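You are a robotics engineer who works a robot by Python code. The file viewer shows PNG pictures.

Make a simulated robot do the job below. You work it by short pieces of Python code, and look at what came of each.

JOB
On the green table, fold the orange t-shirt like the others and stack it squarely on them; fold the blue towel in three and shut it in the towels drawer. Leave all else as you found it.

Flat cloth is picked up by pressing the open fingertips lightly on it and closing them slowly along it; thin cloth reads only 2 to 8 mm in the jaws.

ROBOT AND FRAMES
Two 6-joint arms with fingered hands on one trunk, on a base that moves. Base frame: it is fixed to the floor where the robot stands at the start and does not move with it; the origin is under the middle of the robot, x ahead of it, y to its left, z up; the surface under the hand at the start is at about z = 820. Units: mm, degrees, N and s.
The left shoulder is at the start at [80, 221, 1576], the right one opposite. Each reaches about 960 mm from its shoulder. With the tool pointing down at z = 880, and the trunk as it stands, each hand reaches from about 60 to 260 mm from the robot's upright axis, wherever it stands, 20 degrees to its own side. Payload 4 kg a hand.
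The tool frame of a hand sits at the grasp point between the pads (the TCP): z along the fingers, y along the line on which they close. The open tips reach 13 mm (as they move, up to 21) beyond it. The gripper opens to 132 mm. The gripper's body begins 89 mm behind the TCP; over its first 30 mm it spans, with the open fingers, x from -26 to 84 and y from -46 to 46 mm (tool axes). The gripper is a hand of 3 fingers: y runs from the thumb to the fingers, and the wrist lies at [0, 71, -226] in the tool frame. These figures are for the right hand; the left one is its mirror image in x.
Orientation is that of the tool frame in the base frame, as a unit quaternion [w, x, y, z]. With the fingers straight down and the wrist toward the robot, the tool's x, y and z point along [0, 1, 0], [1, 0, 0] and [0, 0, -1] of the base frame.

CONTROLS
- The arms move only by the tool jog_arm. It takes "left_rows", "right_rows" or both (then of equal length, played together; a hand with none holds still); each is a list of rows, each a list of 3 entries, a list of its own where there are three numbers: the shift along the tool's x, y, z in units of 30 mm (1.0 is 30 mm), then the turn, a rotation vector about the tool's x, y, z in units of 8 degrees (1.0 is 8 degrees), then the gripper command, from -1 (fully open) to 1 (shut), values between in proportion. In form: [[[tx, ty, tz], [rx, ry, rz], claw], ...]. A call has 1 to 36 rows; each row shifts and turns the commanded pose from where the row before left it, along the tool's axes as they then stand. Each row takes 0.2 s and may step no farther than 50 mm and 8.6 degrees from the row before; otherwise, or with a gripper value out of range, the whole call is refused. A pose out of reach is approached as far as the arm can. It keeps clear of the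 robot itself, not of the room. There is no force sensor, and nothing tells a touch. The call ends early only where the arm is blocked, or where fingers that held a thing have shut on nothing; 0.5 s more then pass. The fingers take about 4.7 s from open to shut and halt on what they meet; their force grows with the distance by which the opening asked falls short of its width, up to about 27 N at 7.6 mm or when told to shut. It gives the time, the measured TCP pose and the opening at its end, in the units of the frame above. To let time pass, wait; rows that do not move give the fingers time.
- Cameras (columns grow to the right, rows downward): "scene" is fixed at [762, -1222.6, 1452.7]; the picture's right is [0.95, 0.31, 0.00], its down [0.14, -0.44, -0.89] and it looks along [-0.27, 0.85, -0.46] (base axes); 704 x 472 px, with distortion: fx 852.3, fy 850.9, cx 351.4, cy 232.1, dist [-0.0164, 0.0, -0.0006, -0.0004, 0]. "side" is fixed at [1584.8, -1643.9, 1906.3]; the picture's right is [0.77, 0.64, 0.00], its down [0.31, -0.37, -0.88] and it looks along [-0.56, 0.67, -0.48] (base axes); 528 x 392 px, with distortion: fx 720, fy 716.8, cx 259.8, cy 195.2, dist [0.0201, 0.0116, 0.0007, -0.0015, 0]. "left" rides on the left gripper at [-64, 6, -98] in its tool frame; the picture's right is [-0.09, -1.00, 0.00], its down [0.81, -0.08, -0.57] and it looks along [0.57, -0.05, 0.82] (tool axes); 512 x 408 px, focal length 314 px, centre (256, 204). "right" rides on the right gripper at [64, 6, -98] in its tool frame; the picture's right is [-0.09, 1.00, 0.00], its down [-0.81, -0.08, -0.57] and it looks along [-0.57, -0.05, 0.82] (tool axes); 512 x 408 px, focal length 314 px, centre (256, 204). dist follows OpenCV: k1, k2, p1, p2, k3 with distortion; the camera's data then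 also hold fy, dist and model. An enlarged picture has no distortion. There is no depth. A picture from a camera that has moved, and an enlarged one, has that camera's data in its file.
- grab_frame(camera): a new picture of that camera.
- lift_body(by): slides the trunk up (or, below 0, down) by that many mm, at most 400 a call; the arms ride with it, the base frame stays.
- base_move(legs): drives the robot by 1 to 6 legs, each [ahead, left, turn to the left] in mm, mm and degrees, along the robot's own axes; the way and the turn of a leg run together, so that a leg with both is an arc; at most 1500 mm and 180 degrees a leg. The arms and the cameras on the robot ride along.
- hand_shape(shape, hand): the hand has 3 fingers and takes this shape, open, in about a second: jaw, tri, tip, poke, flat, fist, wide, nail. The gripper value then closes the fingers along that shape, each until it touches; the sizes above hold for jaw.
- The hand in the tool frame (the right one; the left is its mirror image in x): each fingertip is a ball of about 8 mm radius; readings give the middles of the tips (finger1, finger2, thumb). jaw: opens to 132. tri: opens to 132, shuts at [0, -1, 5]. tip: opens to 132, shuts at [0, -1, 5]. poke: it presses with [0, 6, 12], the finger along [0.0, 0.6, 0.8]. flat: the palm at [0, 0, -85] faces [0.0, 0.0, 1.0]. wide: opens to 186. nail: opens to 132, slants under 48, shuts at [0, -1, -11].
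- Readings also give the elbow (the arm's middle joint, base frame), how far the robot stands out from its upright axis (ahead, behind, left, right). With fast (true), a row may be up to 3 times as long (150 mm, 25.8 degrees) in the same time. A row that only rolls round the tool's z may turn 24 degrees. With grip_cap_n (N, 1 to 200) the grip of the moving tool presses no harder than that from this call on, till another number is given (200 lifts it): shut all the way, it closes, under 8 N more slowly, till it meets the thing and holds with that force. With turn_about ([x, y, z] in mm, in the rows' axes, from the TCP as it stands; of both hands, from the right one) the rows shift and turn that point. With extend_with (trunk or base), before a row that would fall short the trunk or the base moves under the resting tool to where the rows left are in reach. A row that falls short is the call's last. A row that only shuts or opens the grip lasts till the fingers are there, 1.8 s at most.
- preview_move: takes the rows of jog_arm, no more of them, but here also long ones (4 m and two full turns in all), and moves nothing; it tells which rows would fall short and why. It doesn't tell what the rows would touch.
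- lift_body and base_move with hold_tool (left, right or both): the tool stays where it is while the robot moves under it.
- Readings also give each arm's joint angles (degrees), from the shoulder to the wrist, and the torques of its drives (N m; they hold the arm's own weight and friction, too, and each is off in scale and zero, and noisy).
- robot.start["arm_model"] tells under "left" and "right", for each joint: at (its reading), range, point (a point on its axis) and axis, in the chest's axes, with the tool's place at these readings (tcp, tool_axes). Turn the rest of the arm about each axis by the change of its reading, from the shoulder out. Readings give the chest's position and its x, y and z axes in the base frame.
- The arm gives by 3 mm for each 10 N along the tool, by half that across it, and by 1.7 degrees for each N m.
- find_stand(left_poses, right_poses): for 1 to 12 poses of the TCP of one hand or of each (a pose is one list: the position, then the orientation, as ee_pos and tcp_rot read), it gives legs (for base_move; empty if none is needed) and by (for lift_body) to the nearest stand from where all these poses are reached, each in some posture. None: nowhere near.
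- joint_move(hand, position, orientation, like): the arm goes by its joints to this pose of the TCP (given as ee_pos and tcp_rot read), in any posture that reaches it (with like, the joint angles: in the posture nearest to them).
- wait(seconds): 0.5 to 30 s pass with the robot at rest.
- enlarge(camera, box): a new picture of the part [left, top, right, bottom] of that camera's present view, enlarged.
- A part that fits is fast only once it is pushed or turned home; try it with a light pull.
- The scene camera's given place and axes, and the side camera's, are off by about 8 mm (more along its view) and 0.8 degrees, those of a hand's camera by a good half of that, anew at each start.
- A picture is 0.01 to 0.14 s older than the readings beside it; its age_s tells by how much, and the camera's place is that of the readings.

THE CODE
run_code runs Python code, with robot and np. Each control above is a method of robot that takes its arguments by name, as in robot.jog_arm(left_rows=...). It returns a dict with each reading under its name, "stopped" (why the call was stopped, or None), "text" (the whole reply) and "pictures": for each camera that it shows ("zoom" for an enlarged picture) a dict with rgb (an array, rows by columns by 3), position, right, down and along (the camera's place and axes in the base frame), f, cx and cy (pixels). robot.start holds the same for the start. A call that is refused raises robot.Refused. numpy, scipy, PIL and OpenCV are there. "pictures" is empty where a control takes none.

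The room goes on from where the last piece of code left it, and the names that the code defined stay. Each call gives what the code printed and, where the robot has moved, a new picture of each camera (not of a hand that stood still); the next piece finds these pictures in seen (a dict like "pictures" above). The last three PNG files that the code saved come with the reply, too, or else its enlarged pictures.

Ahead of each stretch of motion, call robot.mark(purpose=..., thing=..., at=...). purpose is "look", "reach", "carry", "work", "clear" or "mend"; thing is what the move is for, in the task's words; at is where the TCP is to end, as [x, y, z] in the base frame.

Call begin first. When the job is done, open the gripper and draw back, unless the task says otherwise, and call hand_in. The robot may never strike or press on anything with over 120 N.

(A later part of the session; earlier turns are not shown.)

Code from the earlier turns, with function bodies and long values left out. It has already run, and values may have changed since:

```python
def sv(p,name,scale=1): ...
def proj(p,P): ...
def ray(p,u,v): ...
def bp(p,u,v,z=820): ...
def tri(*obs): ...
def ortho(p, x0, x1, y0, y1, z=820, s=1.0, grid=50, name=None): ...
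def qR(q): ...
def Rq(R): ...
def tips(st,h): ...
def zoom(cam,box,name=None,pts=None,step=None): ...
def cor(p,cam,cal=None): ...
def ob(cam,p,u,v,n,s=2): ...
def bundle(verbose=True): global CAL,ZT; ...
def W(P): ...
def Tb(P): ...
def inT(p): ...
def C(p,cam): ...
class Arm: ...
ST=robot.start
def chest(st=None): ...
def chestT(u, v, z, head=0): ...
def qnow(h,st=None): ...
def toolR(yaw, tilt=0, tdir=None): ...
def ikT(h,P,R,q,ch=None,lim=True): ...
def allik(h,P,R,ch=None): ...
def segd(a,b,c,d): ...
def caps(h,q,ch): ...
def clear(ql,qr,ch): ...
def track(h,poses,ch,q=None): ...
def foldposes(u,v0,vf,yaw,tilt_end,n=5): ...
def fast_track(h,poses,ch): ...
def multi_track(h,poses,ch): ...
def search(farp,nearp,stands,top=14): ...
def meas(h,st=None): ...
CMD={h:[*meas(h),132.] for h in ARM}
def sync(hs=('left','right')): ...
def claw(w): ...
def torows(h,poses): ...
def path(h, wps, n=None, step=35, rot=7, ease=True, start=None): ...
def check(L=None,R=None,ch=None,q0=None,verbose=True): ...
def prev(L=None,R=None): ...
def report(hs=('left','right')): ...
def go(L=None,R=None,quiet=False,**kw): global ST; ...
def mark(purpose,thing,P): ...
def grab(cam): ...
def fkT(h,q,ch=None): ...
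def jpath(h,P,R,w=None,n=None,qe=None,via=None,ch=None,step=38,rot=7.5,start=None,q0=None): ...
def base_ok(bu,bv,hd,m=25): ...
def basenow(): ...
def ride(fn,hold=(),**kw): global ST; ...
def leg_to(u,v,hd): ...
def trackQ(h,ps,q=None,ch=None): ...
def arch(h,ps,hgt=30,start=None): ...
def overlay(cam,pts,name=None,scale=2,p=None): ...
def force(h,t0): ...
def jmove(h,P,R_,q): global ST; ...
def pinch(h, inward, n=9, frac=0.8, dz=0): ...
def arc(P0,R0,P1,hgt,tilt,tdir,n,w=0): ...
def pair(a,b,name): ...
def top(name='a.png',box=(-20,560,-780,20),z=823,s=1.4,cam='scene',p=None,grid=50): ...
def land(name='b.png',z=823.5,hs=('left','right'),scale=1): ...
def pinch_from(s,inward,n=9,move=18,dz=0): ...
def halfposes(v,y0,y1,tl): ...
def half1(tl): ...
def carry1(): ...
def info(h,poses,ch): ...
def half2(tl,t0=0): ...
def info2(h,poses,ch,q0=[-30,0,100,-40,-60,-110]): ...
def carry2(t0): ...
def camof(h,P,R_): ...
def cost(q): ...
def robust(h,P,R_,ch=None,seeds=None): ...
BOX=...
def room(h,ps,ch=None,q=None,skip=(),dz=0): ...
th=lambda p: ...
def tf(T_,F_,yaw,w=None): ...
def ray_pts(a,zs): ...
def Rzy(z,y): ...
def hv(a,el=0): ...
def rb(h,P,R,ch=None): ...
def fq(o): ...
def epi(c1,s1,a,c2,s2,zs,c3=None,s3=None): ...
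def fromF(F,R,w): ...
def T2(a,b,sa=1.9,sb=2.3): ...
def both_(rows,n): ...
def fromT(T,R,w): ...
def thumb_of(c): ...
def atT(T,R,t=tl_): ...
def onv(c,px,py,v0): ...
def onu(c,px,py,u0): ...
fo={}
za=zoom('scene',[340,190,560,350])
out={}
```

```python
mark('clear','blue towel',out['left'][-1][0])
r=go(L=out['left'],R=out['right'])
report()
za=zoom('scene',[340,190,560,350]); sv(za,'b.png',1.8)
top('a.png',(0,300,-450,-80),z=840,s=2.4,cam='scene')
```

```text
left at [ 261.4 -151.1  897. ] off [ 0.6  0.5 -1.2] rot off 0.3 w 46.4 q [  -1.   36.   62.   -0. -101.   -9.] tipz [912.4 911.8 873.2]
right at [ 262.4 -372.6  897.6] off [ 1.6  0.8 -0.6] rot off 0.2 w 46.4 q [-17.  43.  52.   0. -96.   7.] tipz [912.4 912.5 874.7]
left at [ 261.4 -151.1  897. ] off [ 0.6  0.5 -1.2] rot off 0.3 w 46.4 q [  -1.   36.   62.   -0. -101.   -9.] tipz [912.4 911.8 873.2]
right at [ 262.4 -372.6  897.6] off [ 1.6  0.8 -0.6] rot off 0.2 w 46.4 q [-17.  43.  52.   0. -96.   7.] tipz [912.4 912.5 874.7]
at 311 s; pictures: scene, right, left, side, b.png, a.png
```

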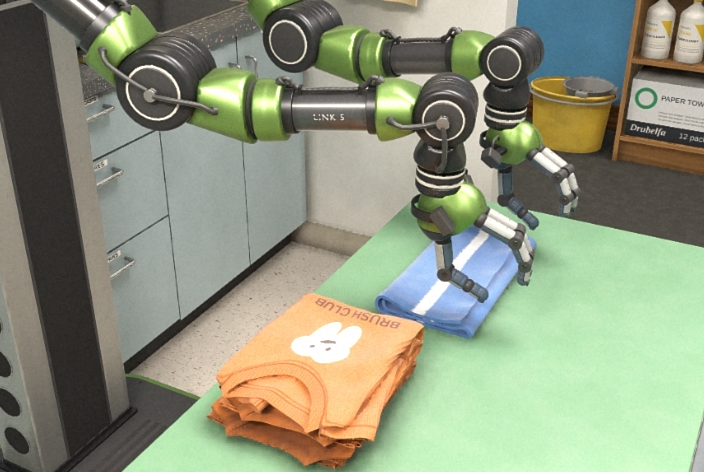

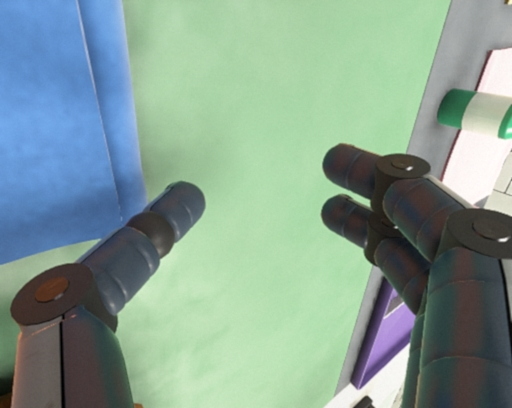

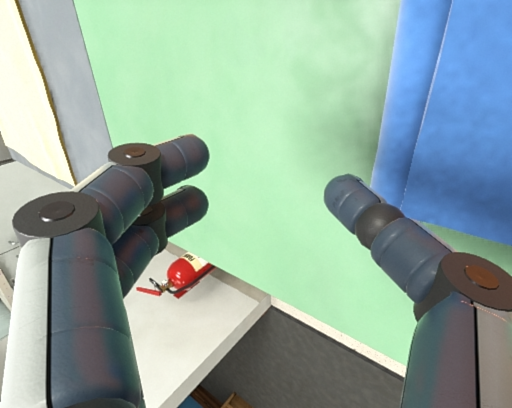

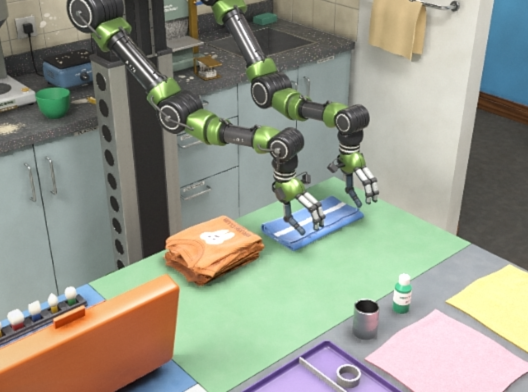

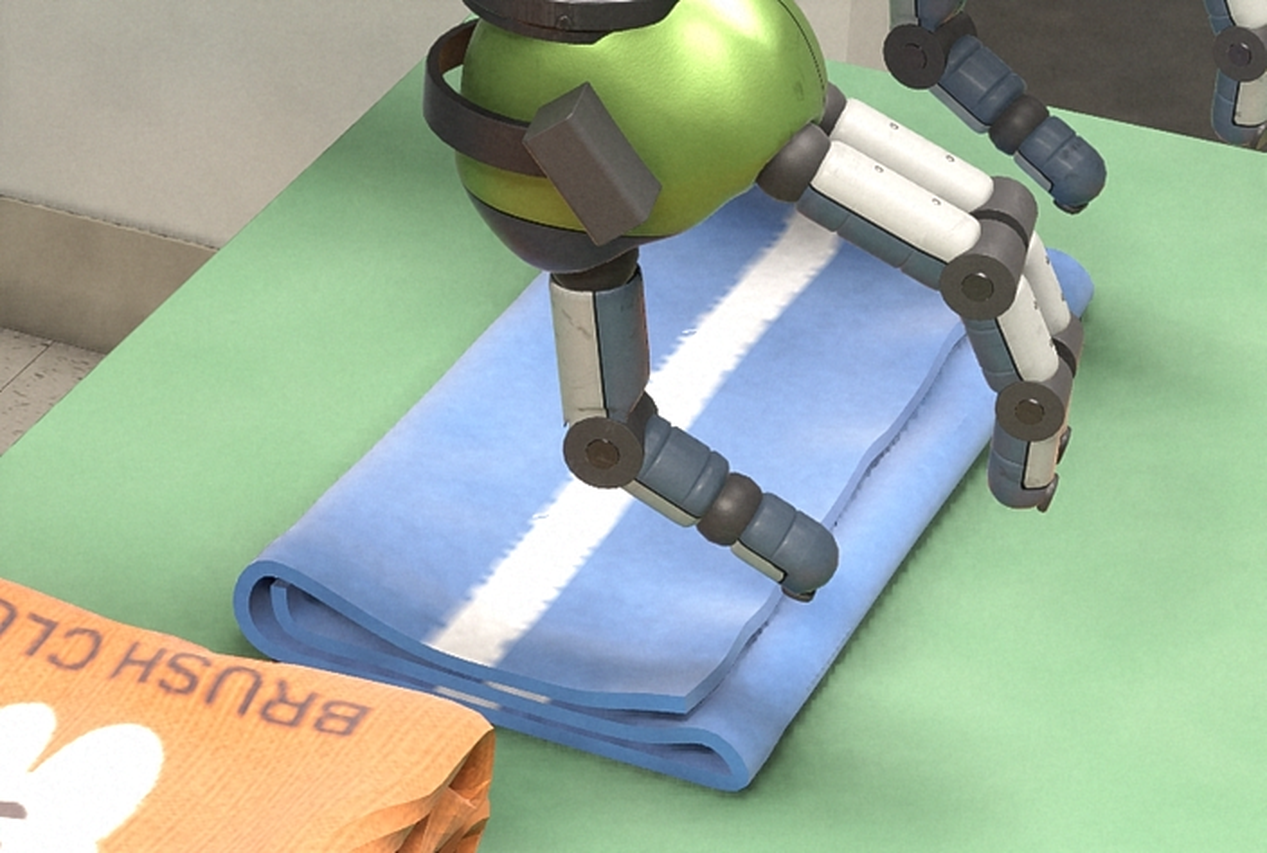

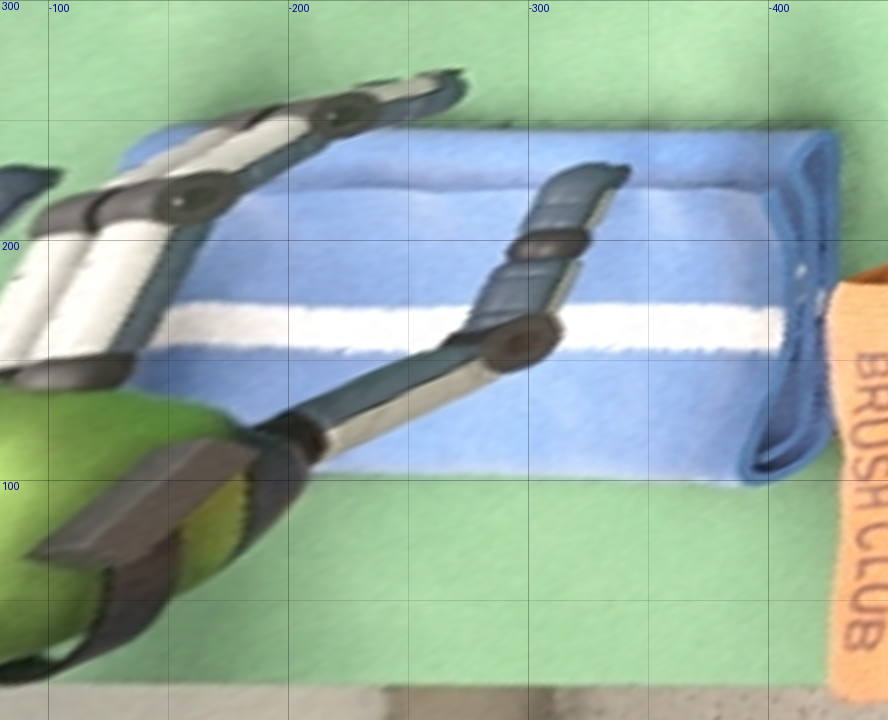

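```python
out={}
for h,vg,yaw in (('left',-166,-15),('right',-362,15)):
    R1=toolR(yaw,34); R2=toolR(yaw,31); R3=toolR(yaw,39)
    a=path(h,[(fromT([256,vg,866],R1,58),R1,58),(fromT([260,vg,842],R2,68),R2,68),(fromT([254,vg,834],R2,70),R2,70)],n=6)
    b=path(h,[(fromT([112,vg,833.5],R3,70),R3,70)],n=13,start=a[-1])
    out[h]=a+b
check(out['left'],out['right']); print(room('right',out['right']),room('left',out['left']))
prev(out['left'],out['right'])
for ub,vb,zc_ in ((-535,-480,1385),(-535,-480,1480),(-535,-540,1480),(-550,-510,1450)):
    ch=chestT(ub,vb,zc_,0); print((ub,vb,zc_))
    print('  clamp L',fq(rb('left',[-15,-168,828],toolR(0,75),ch)),'R',fq(rb('right',[-15,-360,828],toolR(20,75),ch)))
    print('  lift  L',fq(rb('left',[-70,-168,990],toolR(0,45),ch)),'R',fq(rb('right',[-70,-360,990],toolR(20,45),ch)))
    print('  handle',fq(rb('right',[-15,-678,728],toolR(0,65),ch)),'out',fq(rb('right',[-200,-678,728],toolR(0,55),ch)),fq(rb('right',[-285,-678,728],toolR(0,50),ch)))
    print('  over  L',fq(rb('left',[-80,-580,960],toolR(-20,35),ch)),'R',fq(rb('right',[-80,-772,960],toolR(0,35),ch)))
    print('  place L',fq(rb('left',[-185,-580,745],toolR(-20,15),ch)),'R',fq(rb('right',[-185,-772,745],toolR(0,15),ch)))
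```

```text
left n 19 err 41.1 margin 0 max dq [ 1.  5. 12.  0.  6.  2.] end [  -3.   16.   89.   -0. -106.  -12.]
right n 19 err 248.4 margin 0 max dq [ 0. 12. 13.  0. 17.  2.] end [ -22.   22.   80.    0. -103.    7.]
clear 35 at row 9
right room {'table': (18, 8)}
left room {'table': (18, 7)}
18 18
right hand would fall short: row 4, 5 (row 4: the arm is stretched; short by 16.0 mm and 2.0 degrees; another posture of the arm reaches the last pose; with extend_with the robot looks for a place from which the rows are in reach)
left fingertips at the last pose, as now bent (base frame): [[593.0, -97.0, 879.0], [603.0, -75.0, 879.0], [552.0, -65.0, 839.0]]
right fingertips at the last pose, as now bent (base frame): [[570.0, -238.0, 880.0], [572.0, -262.0, 880.0], [521.0, -254.0, 841.0]]
(-535, -480, 1385)
  clamp L [ 20 -18 104  14 -54 -25] m43 R [-47  -1  88 -18 -56  33] m59
  lift  L [  18   -5  135    2 -125  -17] m-10 R [ -46   12  114   -2 -122   25] m-7
  handle [ -5 -14  89  -2 -50   6] m52 out [-11 -37 108  -3 -56  12] m29 [-25 -47 113  -5 -57  27] m19
  over  L [ -44   13  110    3 -128   25] m-13 R [  13   -3  130   -1 -132  -14] m-17
  place L [ -49    8   82   13 -112   32] m3 R [  14  -13  104   -7 -115  -16] m-0
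(-535, -480, 1480)
  clamp L [ 20 -13  83  18 -38 -31] m53 R [-47   4  65 -23 -40  41] m41
  lift  L [  18  -12  124    1 -108  -17] m7 R [ -47    7  104   -2 -106   26] m9
  handle [ -5  -6  63  -3 -32   7] m39 out [-11 -29  86  -4 -42  13] m37 [-25 -38  91  -6 -44  29] m28
  over  L [ -44    9   99    2 -113   25] m2 R [  13   -9  118   -1 -115  -14] m0
  place L [-49  12  60  12 -94  28] m21 R [  14  -10   85   -6 -100  -14] m15
(-535, -540, 1480)
  clamp L [ 32 -10  80  26 -43 -46] m56 R [-52  12  55 -28 -40  50] m31
  lift  L [  28   -8  120    2 -108  -27] m7 R [ -52   14   95   -3 -105   31] m10
  handle [-17  -4  61 -12 -34  26] m37 out [-36 -26  84 -12 -47  43] m40 [-61 -33  90 -11 -52  67] m33
  over  L [ -37    3  106    2 -114   18] m1 R [   2  -10  120    0 -115   -3] m0
  place L [-43   5  69  10 -97  23] m18 R [   3  -11   86   -1 -100   -3] m15
(-550, -510, 1450)
  clamp L [ 25 -12  87  20 -45 -35] m54 R [-48   7  67 -22 -45  40] m43
  lift  L [  22   -6  124    2 -113  -21] m2 R [ -48   13  101   -2 -110   27] m5
  handle [-10  -6  69  -7 -39  15] m45 out [-22 -29  92  -7 -49  26] m37 [-40 -38  98  -8 -53  45] m28
  over  L [ -39    9  105    2 -118   20] m-3 R [   8   -6  121   -1 -120   -8] m-5
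  place L [ -45    8   70   11 -102   25] m13 R [   8  -10   91   -4 -105   -8] m10
at 311 s; pictures: scene, side
```

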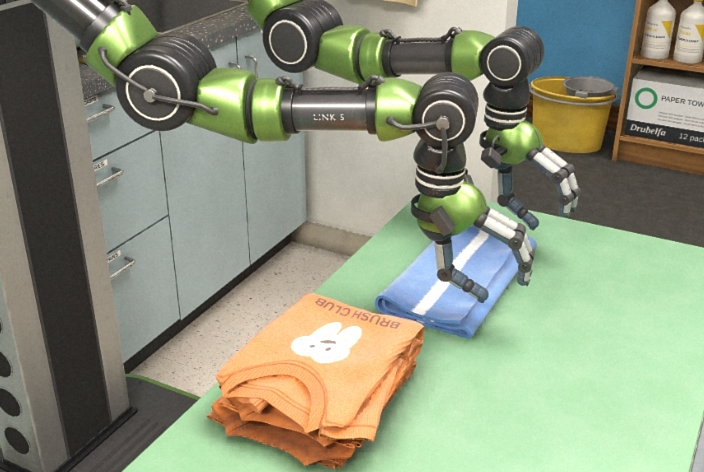

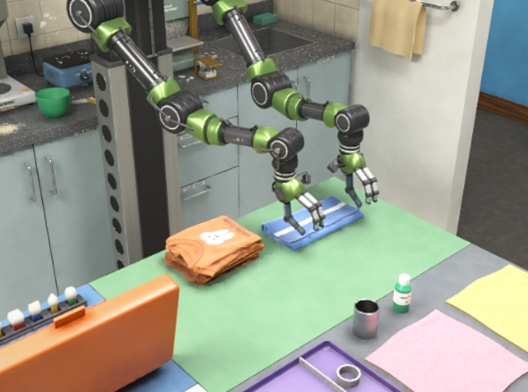

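```python
za=zoom('scene',[60,0,330,400]); zb=zoom('side',[0,90,260,330])
sv(za,'a.png',1.8); sv(zb,'b.png',2.0); ca=C(za,'scene'); cb=C(zb,'side')
print(BOX)
print(ST['stands out'])
```

```text
{'lid': ([350, -1400, 820], [450, -903, 1078]), 'case': ([120, -1400, 820], [400, -910, 860]), 'rack': ([28, -1300, 820], [78, -925, 895]), 'stack': ([36, -722, 820], [235, -492, 900]), 'table': ([0, -1500, 780], [1200, 0, 821]), 'cup': ([548, -540, 820], [618, -468, 905]), 'bottle': ([565, -403, 820], [612, -357, 915])}
[810.0, 290.0, 290.0, 310.0]
at 311 s; pictures: a.png, b.png
```

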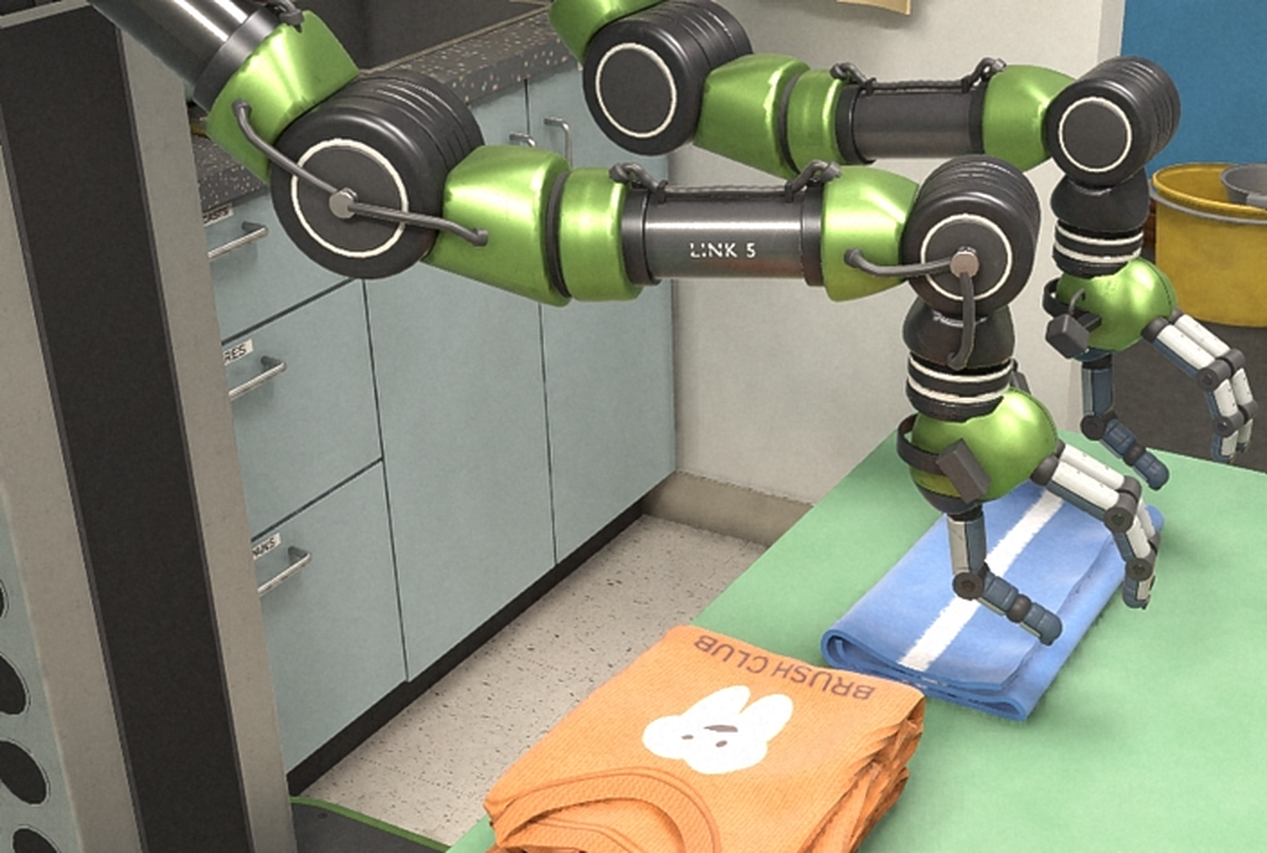

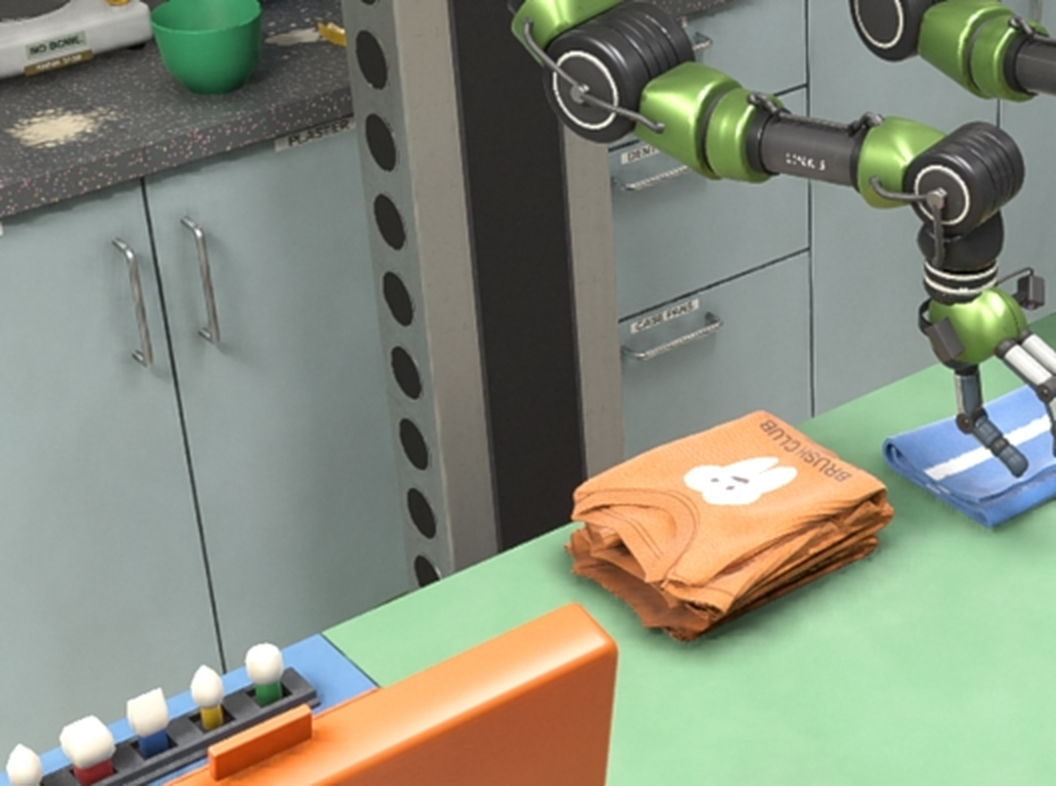

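```python
print('door joint',T2((383,460),(808,249),1.8,2.0))
print('handle end',T2((308,557),(720,322),1.8,2.0))
print('kick',[np.round(bp(ca,a[0]/1.8,a[1]/1.8,0)) for a in [(645,515),(300,795)]])
print('base rim',[np.round(bp(ca,a[0]/1.8,a[1]/1.8,z)) for a in [(300,800),(430,850)] for z in (150,250)])
for tl in (25,30,35,40):
  for w in (0,45,70):
    R=toolR(15,tl)
    print(tl,w,'thumb260',fq(rb('right',fromT([258,-368,834],R,w),R)),' top200',fq(rb('right',fromT([205,-368,846],R,w),R)))
```

```text
door joint (array([-856.,  299.,  433.]), [0.4, 0.4])
handle end (array([-845.,  134.,  380.]), [1.3, 1.3])
kick [array([-912., 1003.,    0.]), array([-917.,  132.,    0.])]
base rim [array([-762.,  -21.,  150.]), array([-664., -117.,  250.]), array([-570.,  -25.,  150.]), array([-487., -121.,  250.])]
25 0 thumb260 None m-99  top200 [ -18   45   41    1 -101    3] m14
25 45 thumb260 None m-99  top200 [-18  52  30   1 -97   3] m6
25 70 thumb260 None m-99  top200 [-18  60  14   1 -89   2] m-10
30 0 thumb260 None m-99  top200 [ -18   40   51    1 -100    3] m15
30 45 thumb260 None m-99  top200 [-18  45  44   1 -98   3] m17
30 70 thumb260 None m-99  top200 [-18  47  39   1 -97   3] m15
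35 0 thumb260 [-17  51  27   0 -83   1] m3  top200 [-18  35  58   0 -98   3] m17
35 45 thumb260 None m-99  top200 [-18  39  53   0 -97   3] m18
35 70 thumb260 None m-99  top200 [-18  41  50   0 -97   3] m18
40 0 thumb260 [-17  44  40   0 -83   1] m16  top200 [-18  31  63   0 -95   3] m20
40 45 thumb260 [-17  48  33   0 -81   1] m9  top200 [-18  35  60   0 -95   3] m20
40 70 thumb260 [-17  52  28   0 -79   1] m4  top200 [-18  36  58   0 -95   3] m20
at 311 s; pictures: none, as the robot has not moved
```

```python
out={}
for h,vg,yaw in (('left',-160,-13),('right',-368,13)):
    R1=toolR(yaw,39); R2=toolR(yaw,41); R3=toolR(yaw,40)
    a=path(h,[(fromT([253,vg,862],R1,48),R1,48),(fromT([258,vg,845],R2,48),R2,48),(fromT([255,vg,834.5],R2,48),R2,48)],n=5)
    b=path(h,[(fromT([114,vg,834],R3,48),R3,48)],n=14,start=a[-1])
    out[h]=a+b
check(out['left'],out['right']); print(room('right',out['right']),room('left',out['left']))
prev(out['left'],out['right'])
```

```text
left n 19 err 0.2 margin 11 max dq [1. 2. 4. 0. 4. 1.] end [  -2.   14.   90.   -0. -104.  -11.]
right n 19 err 0.2 margin 13 max dq [0. 3. 5. 0. 4. 2.] end [ -21.   19.   82.    0. -102.    8.]
clear 54 at row 2
right room {'table': (15, 18)}
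left room {'table': (15, 18)}
15 15
every row is in reach
left fingertips at the last pose, as now bent (base frame): [[588.0, -86.0, 873.0], [597.0, -64.0, 873.0], [547.0, -56.0, 833.0]]
right fingertips at the last pose, as now bent (base frame): [[562.0, -246.0, 874.0], [563.0, -270.0, 874.0], [514.0, -261.0, 834.0]]
at 311 s; pictures: scene, side
```

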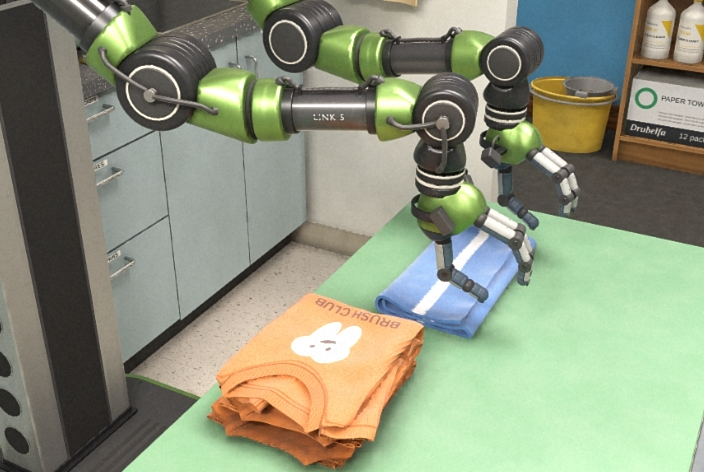

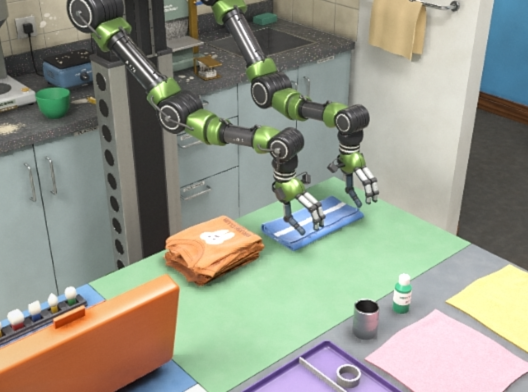

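```python
mark('carry','blue towel',out['left'][-1][0])
r=go(L=out['left'][:12],R=out['right'][:12])
report()
za=zoom('scene',[300,190,560,350]); sv(za,'b.png',1.8)
print([np.round(Tb(tips(ST,h)[2])) for h in ('left','right')])
```

```text
left at [ 205.5 -164.5  857.6] off [-0.6  0.5 -0.8] rot off 0.3 w 46.4 q [ -2.  25.  75.   0. -99. -11.] tipz [874.2 873.5 832.8]
right at [ 207.5 -362.2  859.3] off [1.4 0.8 0.9] rot off 0.2 w 46.4 q [-19.  30.  66.   0. -95.   6.] tipz [875.4 875.4 835.4]
left at [ 205.5 -164.5  857.6] off [-0.6  0.5 -0.8] rot off 0.3 w 46.4 q [ -2.  25.  75.   0. -99. -11.] tipz [874.2 873.5 832.8]
right at [ 207.5 -362.2  859.3] off [1.4 0.8 0.9] rot off 0.2 w 46.4 q [-19.  30.  66.   0. -95.   6.] tipz [875.4 875.4 835.4]
[array([ 183., -159.,  833.]), array([ 186., -367.,  835.])]
at 314 s; pictures: scene, right, left, side, b.png
```

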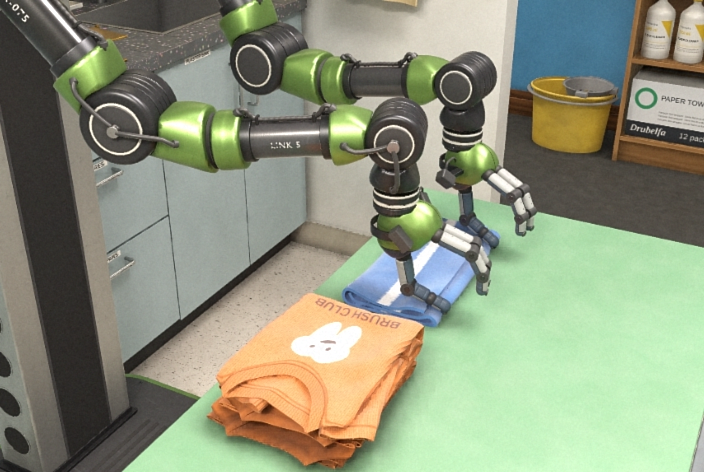

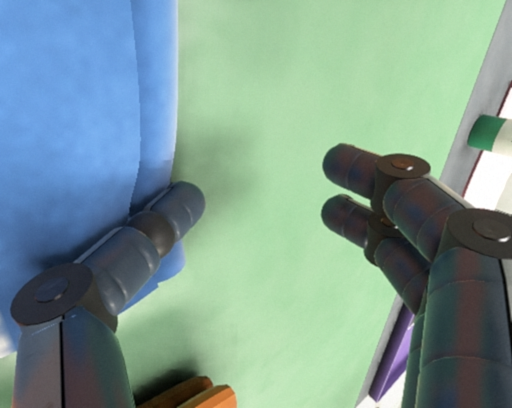

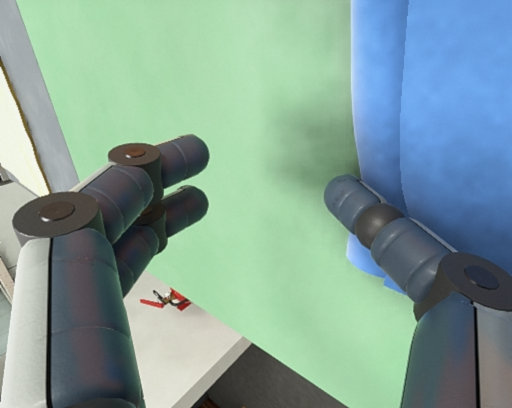

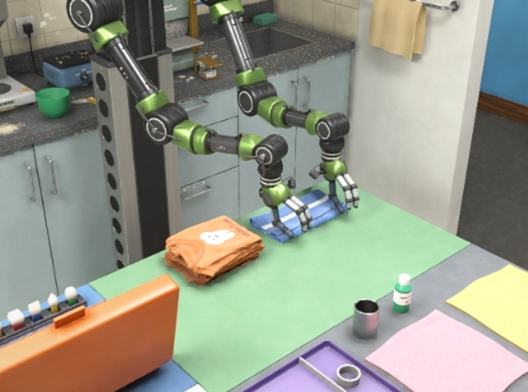

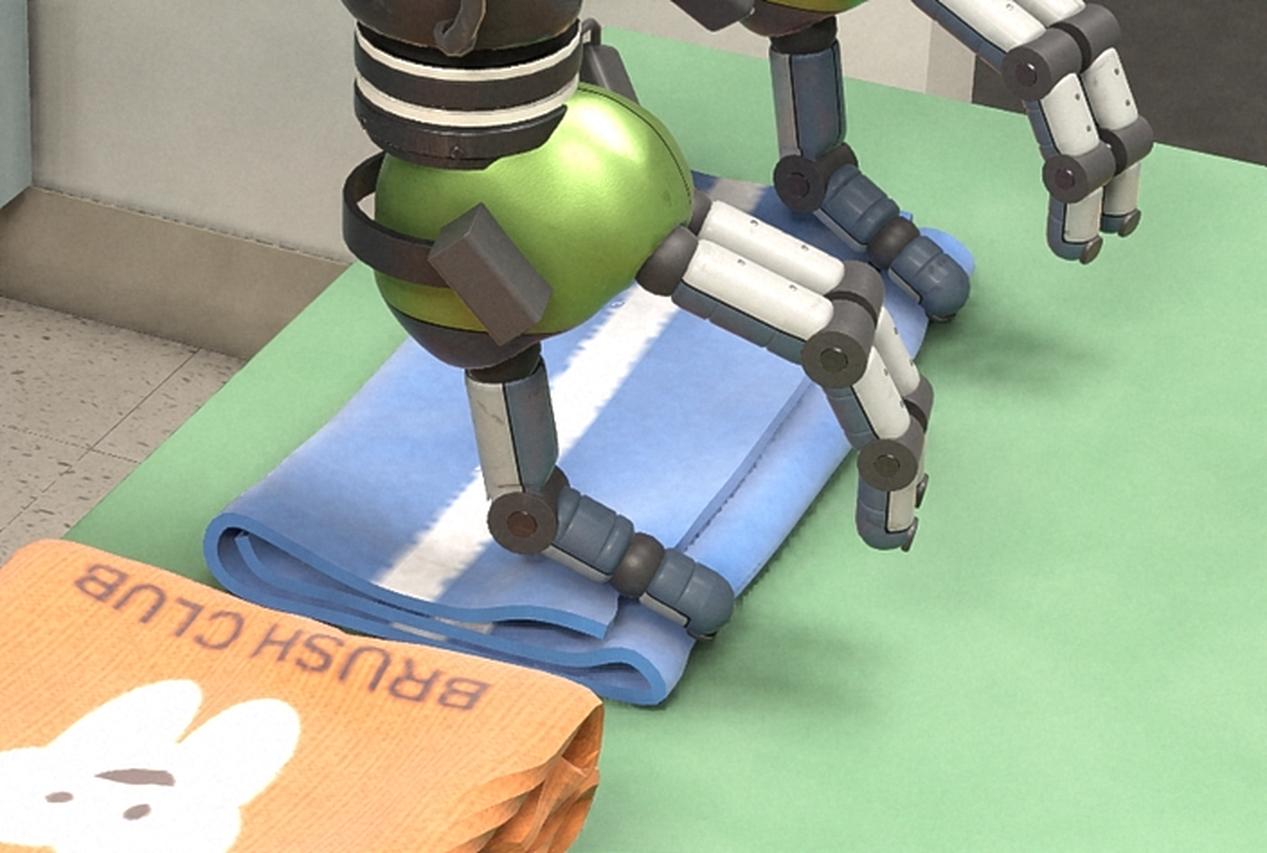

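```python
out={}
for h,vg,yaw,du_ in (('left',-160,-13,0),('right',-368,13,-2)):
    R3=toolR(yaw,40); R4=toolR(yaw,46)
    b=path(h,[(fromT([102+du_,vg,834],R3,48),R3,48)],n=9)
    c=path(h,[(fromT([105,vg,852],R3,48),R3,48),(fromT([98,vg,876],R4,48),R4,48)],n=4,start=b[-1])
    out[h]=b+c
check(out['left'],out['right'])
r=go(L=out['left'],R=out['right'])
report()
za=zoom('scene',[260,180,520,340]); sv(za,'b.png',1.8)
top('a.png',(-80,200,-450,-80),z=840,s=2.4,cam='scene')
```

```text
left n 13 err 0.2 margin 8 max dq [0. 2. 4. 1. 1. 0.] end [  -2.    9.  102.    1. -106.  -11.]
right n 13 err 0.2 margin 10 max dq [0. 2. 5. 1. 1. 0.] end [ -23.   14.   95.   -1. -104.    9.]
clear 56 at row 10
left at [ 117.6 -164.5  901.9] off [ 0.4 -0.1 -0.3] rot off 0.3 w 46.4 q [  -2.    9.  103.    1. -106.  -11.] tipz [920.9 920.3 875.1]
right at [ 119.  -362.8  902. ] off [ 1.8  0.8 -0.2] rot off 0.2 w 47.4 q [ -23.   14.   95.   -1. -104.   10.] tipz [920.5 920.6 875.7]
left at [ 117.6 -164.5  901.9] off [ 0.4 -0.1 -0.3] rot off 0.3 w 46.4 q [  -2.    9.  103.    1. -106.  -11.] tipz [920.9 920.3 875.1]
right at [ 119.  -362.8  902. ] off [ 1.8  0.8 -0.2] rot off 0.2 w 47.4 q [ -23.   14.   95.   -1. -104.   10.] tipz [920.5 920.6 875.7]
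at 317 s; pictures: scene, right, left, side, b.png, a.png
```

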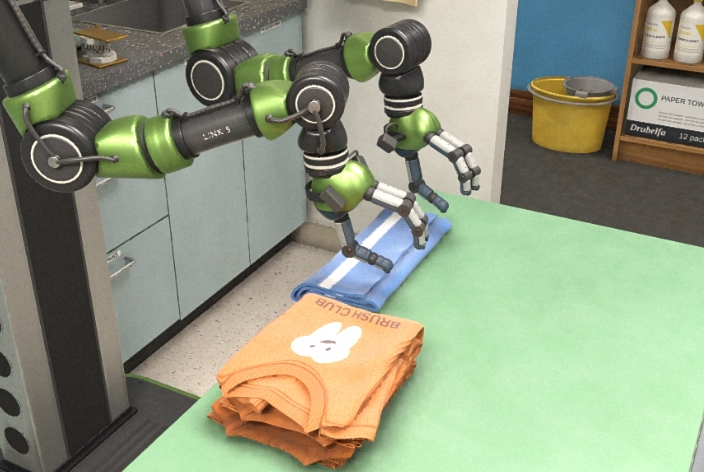

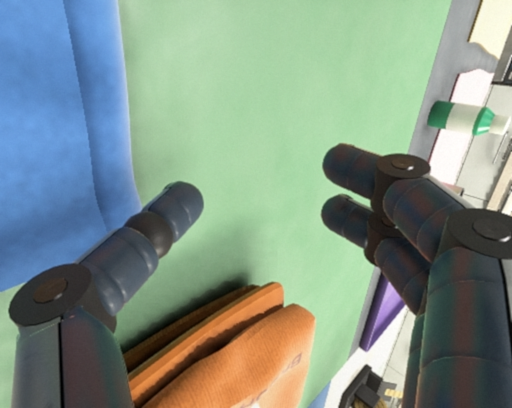

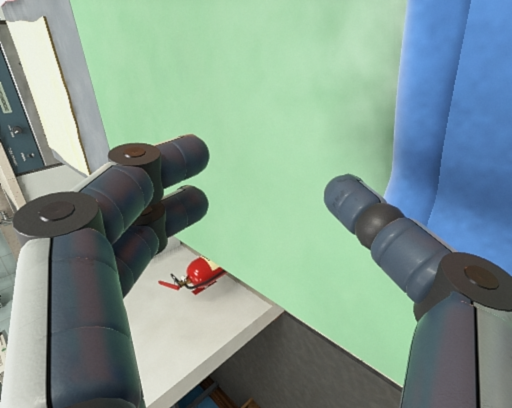

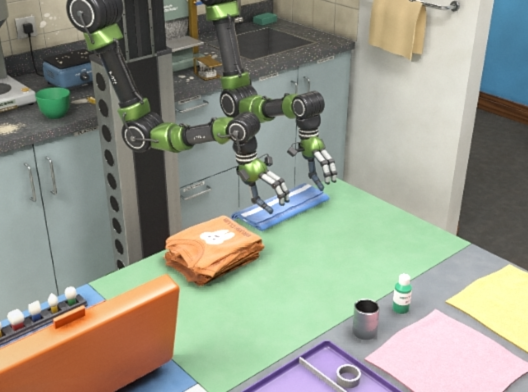

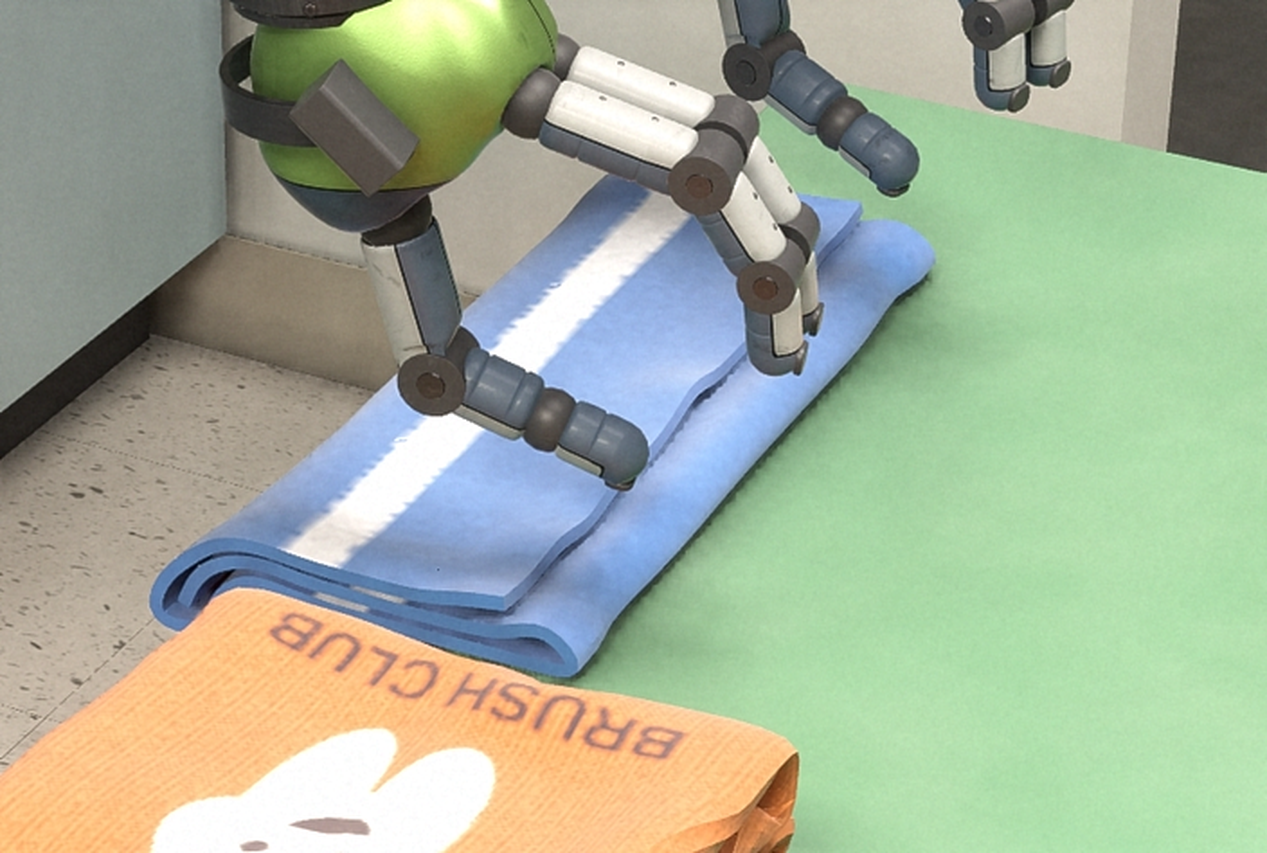

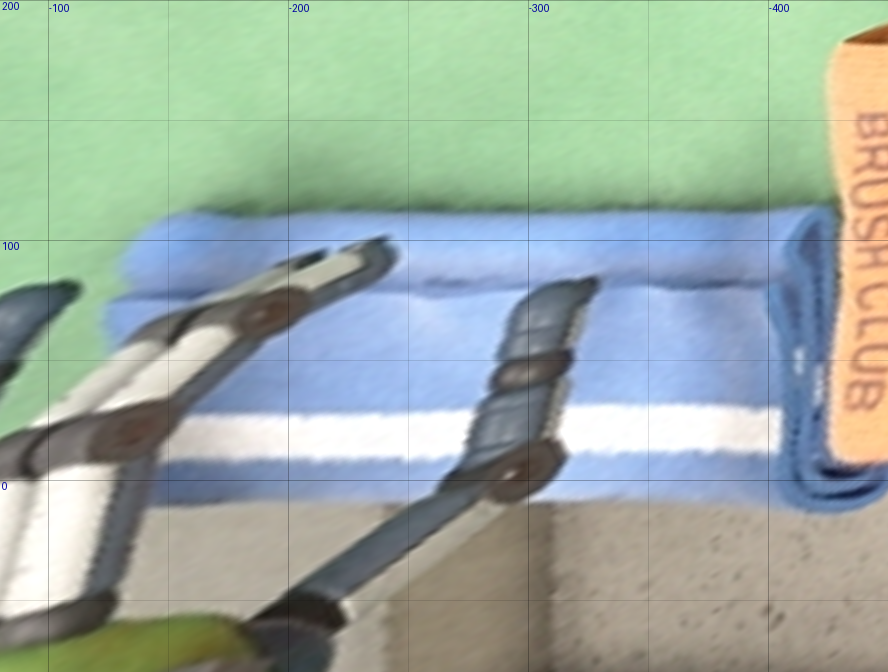

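```python
print(base_ok(-520,-500,0), leg_to(-520,-500,0))
mark('reach','towels drawer',[-15,-678,728])
r=ride(robot.lift_body,by=120)
r=ride(robot.base_move,legs=[leg_to(-520,-500,0)])
report(); print(basenow())
```

```text
True [-21.285840648375682, -153.44078537331282, 0.34999999999999964]
base [-498.2 -346.6   -0.3] chest [-88.2, -138.4, 1504.1]
left at [ 117.3 -164.5 1020.4] off [0. 0. 0.] rot off 0.0 w 46.4 q [  -2.    9.  103.    1. -106.  -11.] tipz [1039.4 1038.8  993.6]
right at [ 118.4 -362.6 1021.8] off [0. 0. 0.] rot off 0.0 w 47.4 q [ -23.   14.   95.   -1. -104.   10.] tipz [1040.3 1040.4  995.5]
base [-526. -504.   -0.] chest [-135.8, -289.2, 1504.2]
left at [  95.  -317.9 1021.9] off [0. 0. 0.] rot off 0.0 w 46.4 q [  -1.    9.  103.    1. -106.  -11.] tipz [1041.1 1040.4  995. ]
right at [  96.6 -516.5 1022.6] off [0. 0. 0.] rot off 0.0 w 47.4 q [ -23.   14.   96.   -1. -104.   10.] tipz [1041.1 1041.2  996.3]
left at [  95.  -317.9 1021.9] off [0. 0. 0.] rot off 0.0 w 46.4 q [  -1.    9.  103.    1. -106.  -11.] tipz [1041.1 1040.4  995. ]
right at [  96.6 -516.5 1022.6] off [0. 0. 0.] rot off 0.0 w 47.4 q [ -23.   14.   96.   -1. -104.   10.] tipz [1041.1 1041.2  996.3]
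(np.float64(-525.9576032713001), np.float64(-503.9973110653564), -0.049999999999998934)
at 321 s; pictures: scene, right, left, side
```

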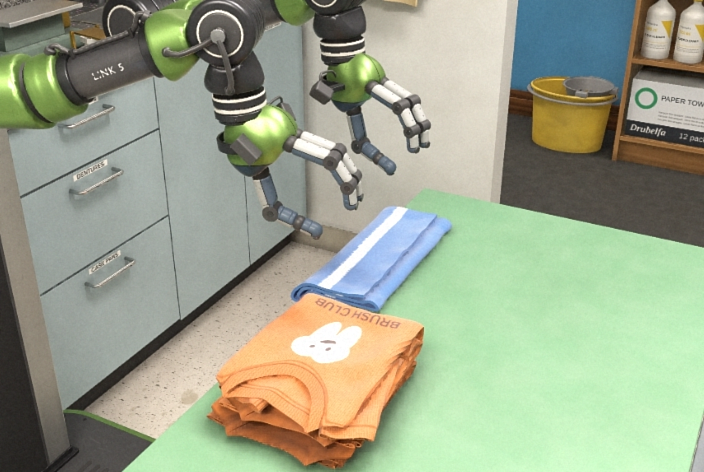

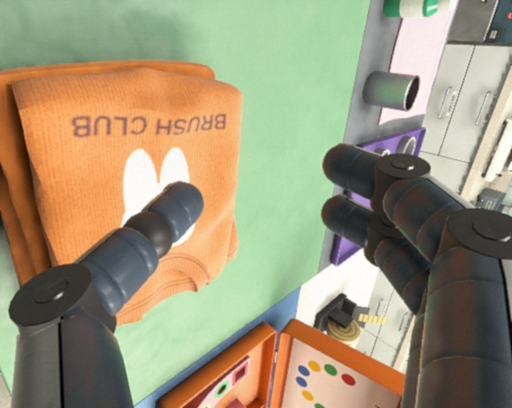

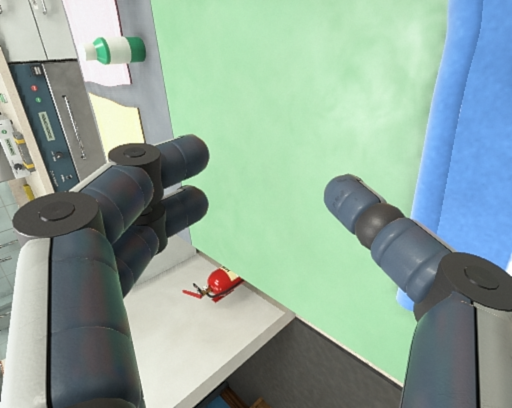

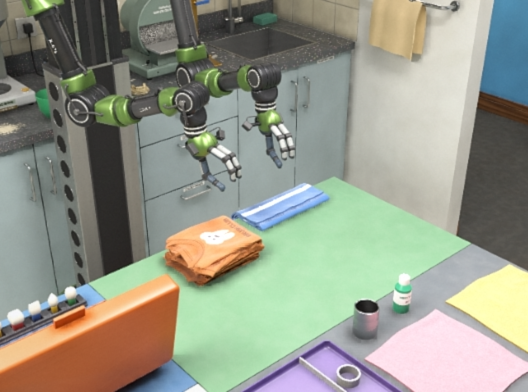

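```python
n=22
pr=path('right',[(np.array([-30,-590,965.]),toolR(8,52),46),(np.array([-100,-655,850.]),toolR(3,60),44),(np.array([-92,-678,748.]),toolR(0,68),40)],n=n)
pl=path('left',[(np.array([-30,-235,965.]),toolR(-8,56),48),(np.array([-100,-172,850.]),toolR(-3,74),52)],n=16)
pl=pl+[pl[-1]]*(n-16)
check(pl,pr); print(room('right',pr),room('left',pl)); prev(pl,pr)
print(np.round(pr[15][0]))
```

```text
left n 22 err 0.1 margin 10 max dq [4. 4. 5. 5. 6. 7.] end [ 39. -23.  91.  31. -46. -60.]
right n 22 err 0.1 margin 11 max dq [1. 4. 6. 3. 6. 3.] end [-15. -17.  70. -15. -26.  27.]
clear 60 at row 0
right room {}
left room {}
72 84
left hand would fall short: row 12, 13, 14, 15, 16 (row 12: the arm would meet the robot's body; short by 9.0 mm and 1.0 degrees; another posture of the arm reaches the last pose; with extend_with the robot looks for a place from which the rows are in reach)
left fingertips at the last pose, as now bent (base frame): [[345.0, -46.0, 878.0], [350.0, -23.0, 878.0], [330.0, -30.0, 817.0]]
right fingertips at the last pose, as now bent (base frame): [[276.0, -522.0, 774.0], [272.0, -546.0, 774.0], [249.0, -530.0, 715.0]]
[-100. -655.  851.]
at 321 s; pictures: scene, side
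```

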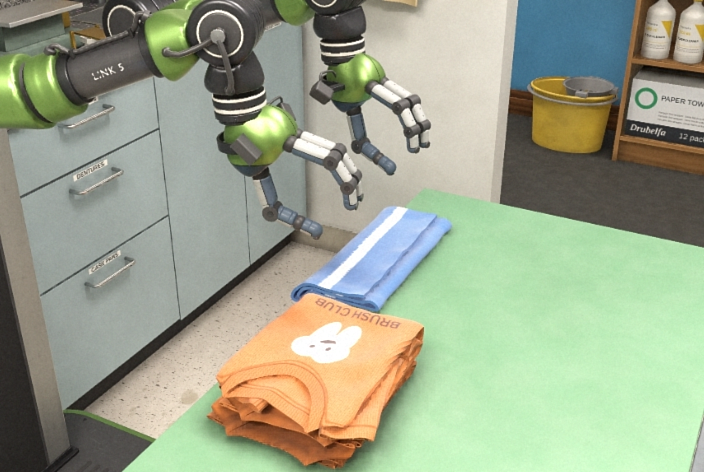

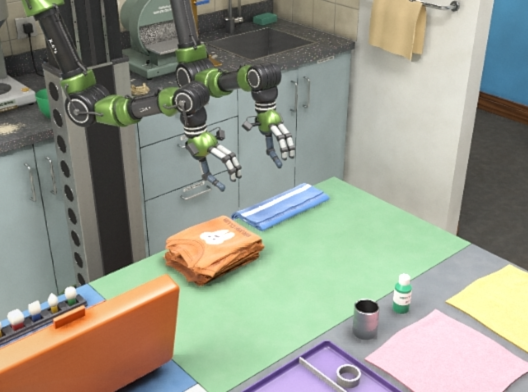

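```python
pl=path('left',[(np.array([-20,-245,965.]),toolR(0,52),48),(np.array([-88,-180,850.]),toolR(14,66),52)],n=16)
pl=pl+[pl[-1]]*(n-16)
check(pl,pr); prev(pl,pr)
pl2=path('left',[(np.array([-80,-180,805.]),toolR(14,72),52),(np.array([-12,-180,810.]),toolR(14,75),52)],n=8,start=pl[-1])
check(pl+pl2,None); prev(pl+pl2,None)
```

```text
left n 22 err 0.1 margin 10 max dq [1. 3. 4. 0. 6. 1.] end [ 17. -24.  97.   2. -46.  -4.]
right n 22 err 0.1 margin 11 max dq [1. 4. 6. 3. 6. 3.] end [-15. -17.  70. -15. -26.  27.]
clear 60 at row 0
left hand would fall short: row 15, 16 (row 15: the arm would meet the robot's body; short by 17.0 mm and 2.0 degrees; the last pose is in reach with the trunk moved by 50.0 mm; with extend_with the robot looks for a place from which the rows are in reach)
left fingertips at the last pose, as now bent (base frame): [[363.0, -52.0, 875.0], [361.0, -28.0, 875.0], [335.0, -42.0, 817.0]]
right fingertips at the last pose, as now bent (base frame): [[276.0, -522.0, 774.0], [272.0, -546.0, 774.0], [249.0, -530.0, 715.0]]
left n 30 err 0.2 margin 10 max dq [1. 3. 6. 2. 6. 2.] end [ 12. -12.  74.  -2. -27.   3.]
clear 60 at row 0
left hand would fall short: row 15, 16 (row 15: the arm would meet the robot's body; short by 17.0 mm and 2.0 degrees; another posture of the arm reaches the last pose; with extend_with the robot looks for a place from which the rows are in reach)
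left fingertips at the last pose, as now bent (base frame): [[434.0, -65.0, 838.0], [432.0, -41.0, 838.0], [415.0, -54.0, 776.0]]
at 321 s; pictures: scene, side
```

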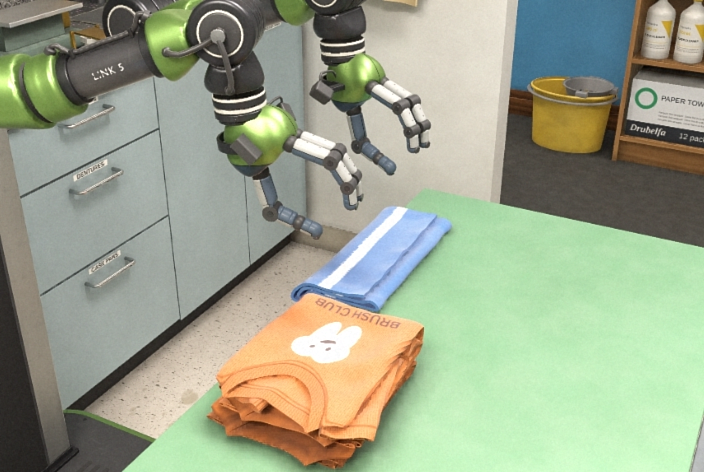

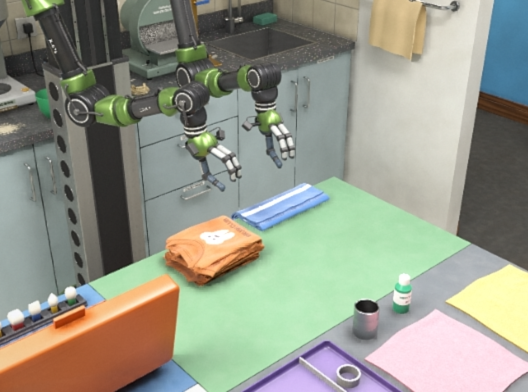

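```python
pl=path('left',[(np.array([-10,-250,965.]),toolR(2,50),48),(np.array([-72,-186,858.]),toolR(18,56),52)],n=16)
pl=pl+[pl[-1]]*(n-16)
check(pl,pr); prev(pl,pr)
pl2=path('left',[(np.array([-62,-184,805.]),toolR(16,62),52),(np.array([-12,-180,805.]),toolR(12,68),52)],n=8,start=pl[-1])
check(pl+pl2,None); prev(pl+pl2,None)
```

```text
left n 22 err 0.2 margin 10 max dq [1. 3. 3. 0. 4. 1.] end [ 12. -20. 100.  -2. -64.   7.]
right n 22 err 0.1 margin 11 max dq [1. 4. 6. 3. 6. 3.] end [-15. -17.  70. -15. -26.  27.]
clear 60 at row 0
every row is in reach
left fingertips at the last pose, as now bent (base frame): [[382.0, -58.0, 880.0], [379.0, -35.0, 880.0], [344.0, -52.0, 828.0]]
right fingertips at the last pose, as now bent (base frame): [[276.0, -522.0, 774.0], [272.0, -546.0, 774.0], [249.0, -530.0, 715.0]]
left n 30 err 0.2 margin 10 max dq [1. 3. 5. 1. 6. 2.] end [ 14. -11.  77.   1. -38.  -3.]
clear 60 at row 0
every row is in reach
left fingertips at the last pose, as now bent (base frame): [[436.0, -65.0, 831.0], [435.0, -41.0, 831.0], [411.0, -54.0, 772.0]]
at 321 s; pictures: scene, side
```

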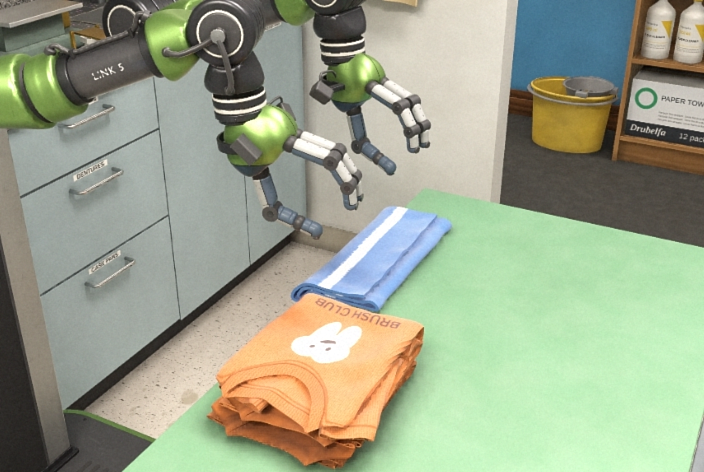

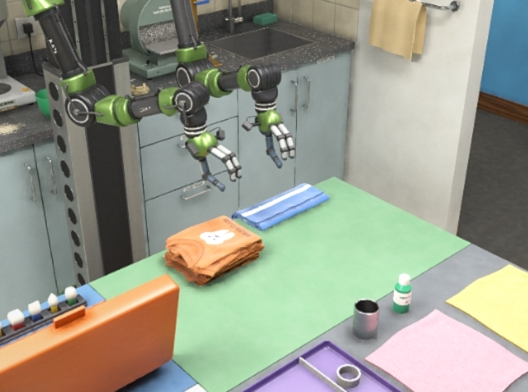

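```python
r=go(L=pl[:17],R=pr[:17]); h1=grab('right')
if not ST['stopped']:
    r=go(R=pr[17:]); h2=grab('right')
report()
sv(h1,'a.png',2); sv(h2,'b.png',2); c1=C(h1,'right'); c2=C(h2,'right')
```

```text
left at [ -72.3 -184.8  857.5] off [-0.3  1.2 -0.5] rot off 0.1 w 50.9 q [ 12. -20. 100.  -2. -64.   6.] tipz [882.8 882.5 826.7]
right at [ -99.7 -658.9  833. ] off [ 0.3  1.1 -0.9] rot off 0.2 w 43.2 q [-18. -25.  96.  -7. -51.  19.] tipz [856.7 857.4 803.2]
right at [ -91.5 -676.4  748. ] off [0.5 1.6 0. ] rot off 0.2 w 40.3 q [-15. -17.  70. -16. -26.  28.] tipz [772.1 771.9 719.4]
left at [ -71.9 -184.8  857.3] off [ 0.1  1.2 -0.7] rot off 0.2 w 50.9 q [ 12. -20. 100.  -2. -64.   6.] tipz [882.6 882.2 826.5]
right at [ -91.5 -676.4  748. ] off [0.5 1.6 0. ] rot off 0.2 w 40.3 q [-15. -17.  70. -16. -26.  28.] tipz [772.1 771.9 719.4]
at 327 s; pictures: scene, right, left, side, a.png, b.png
```

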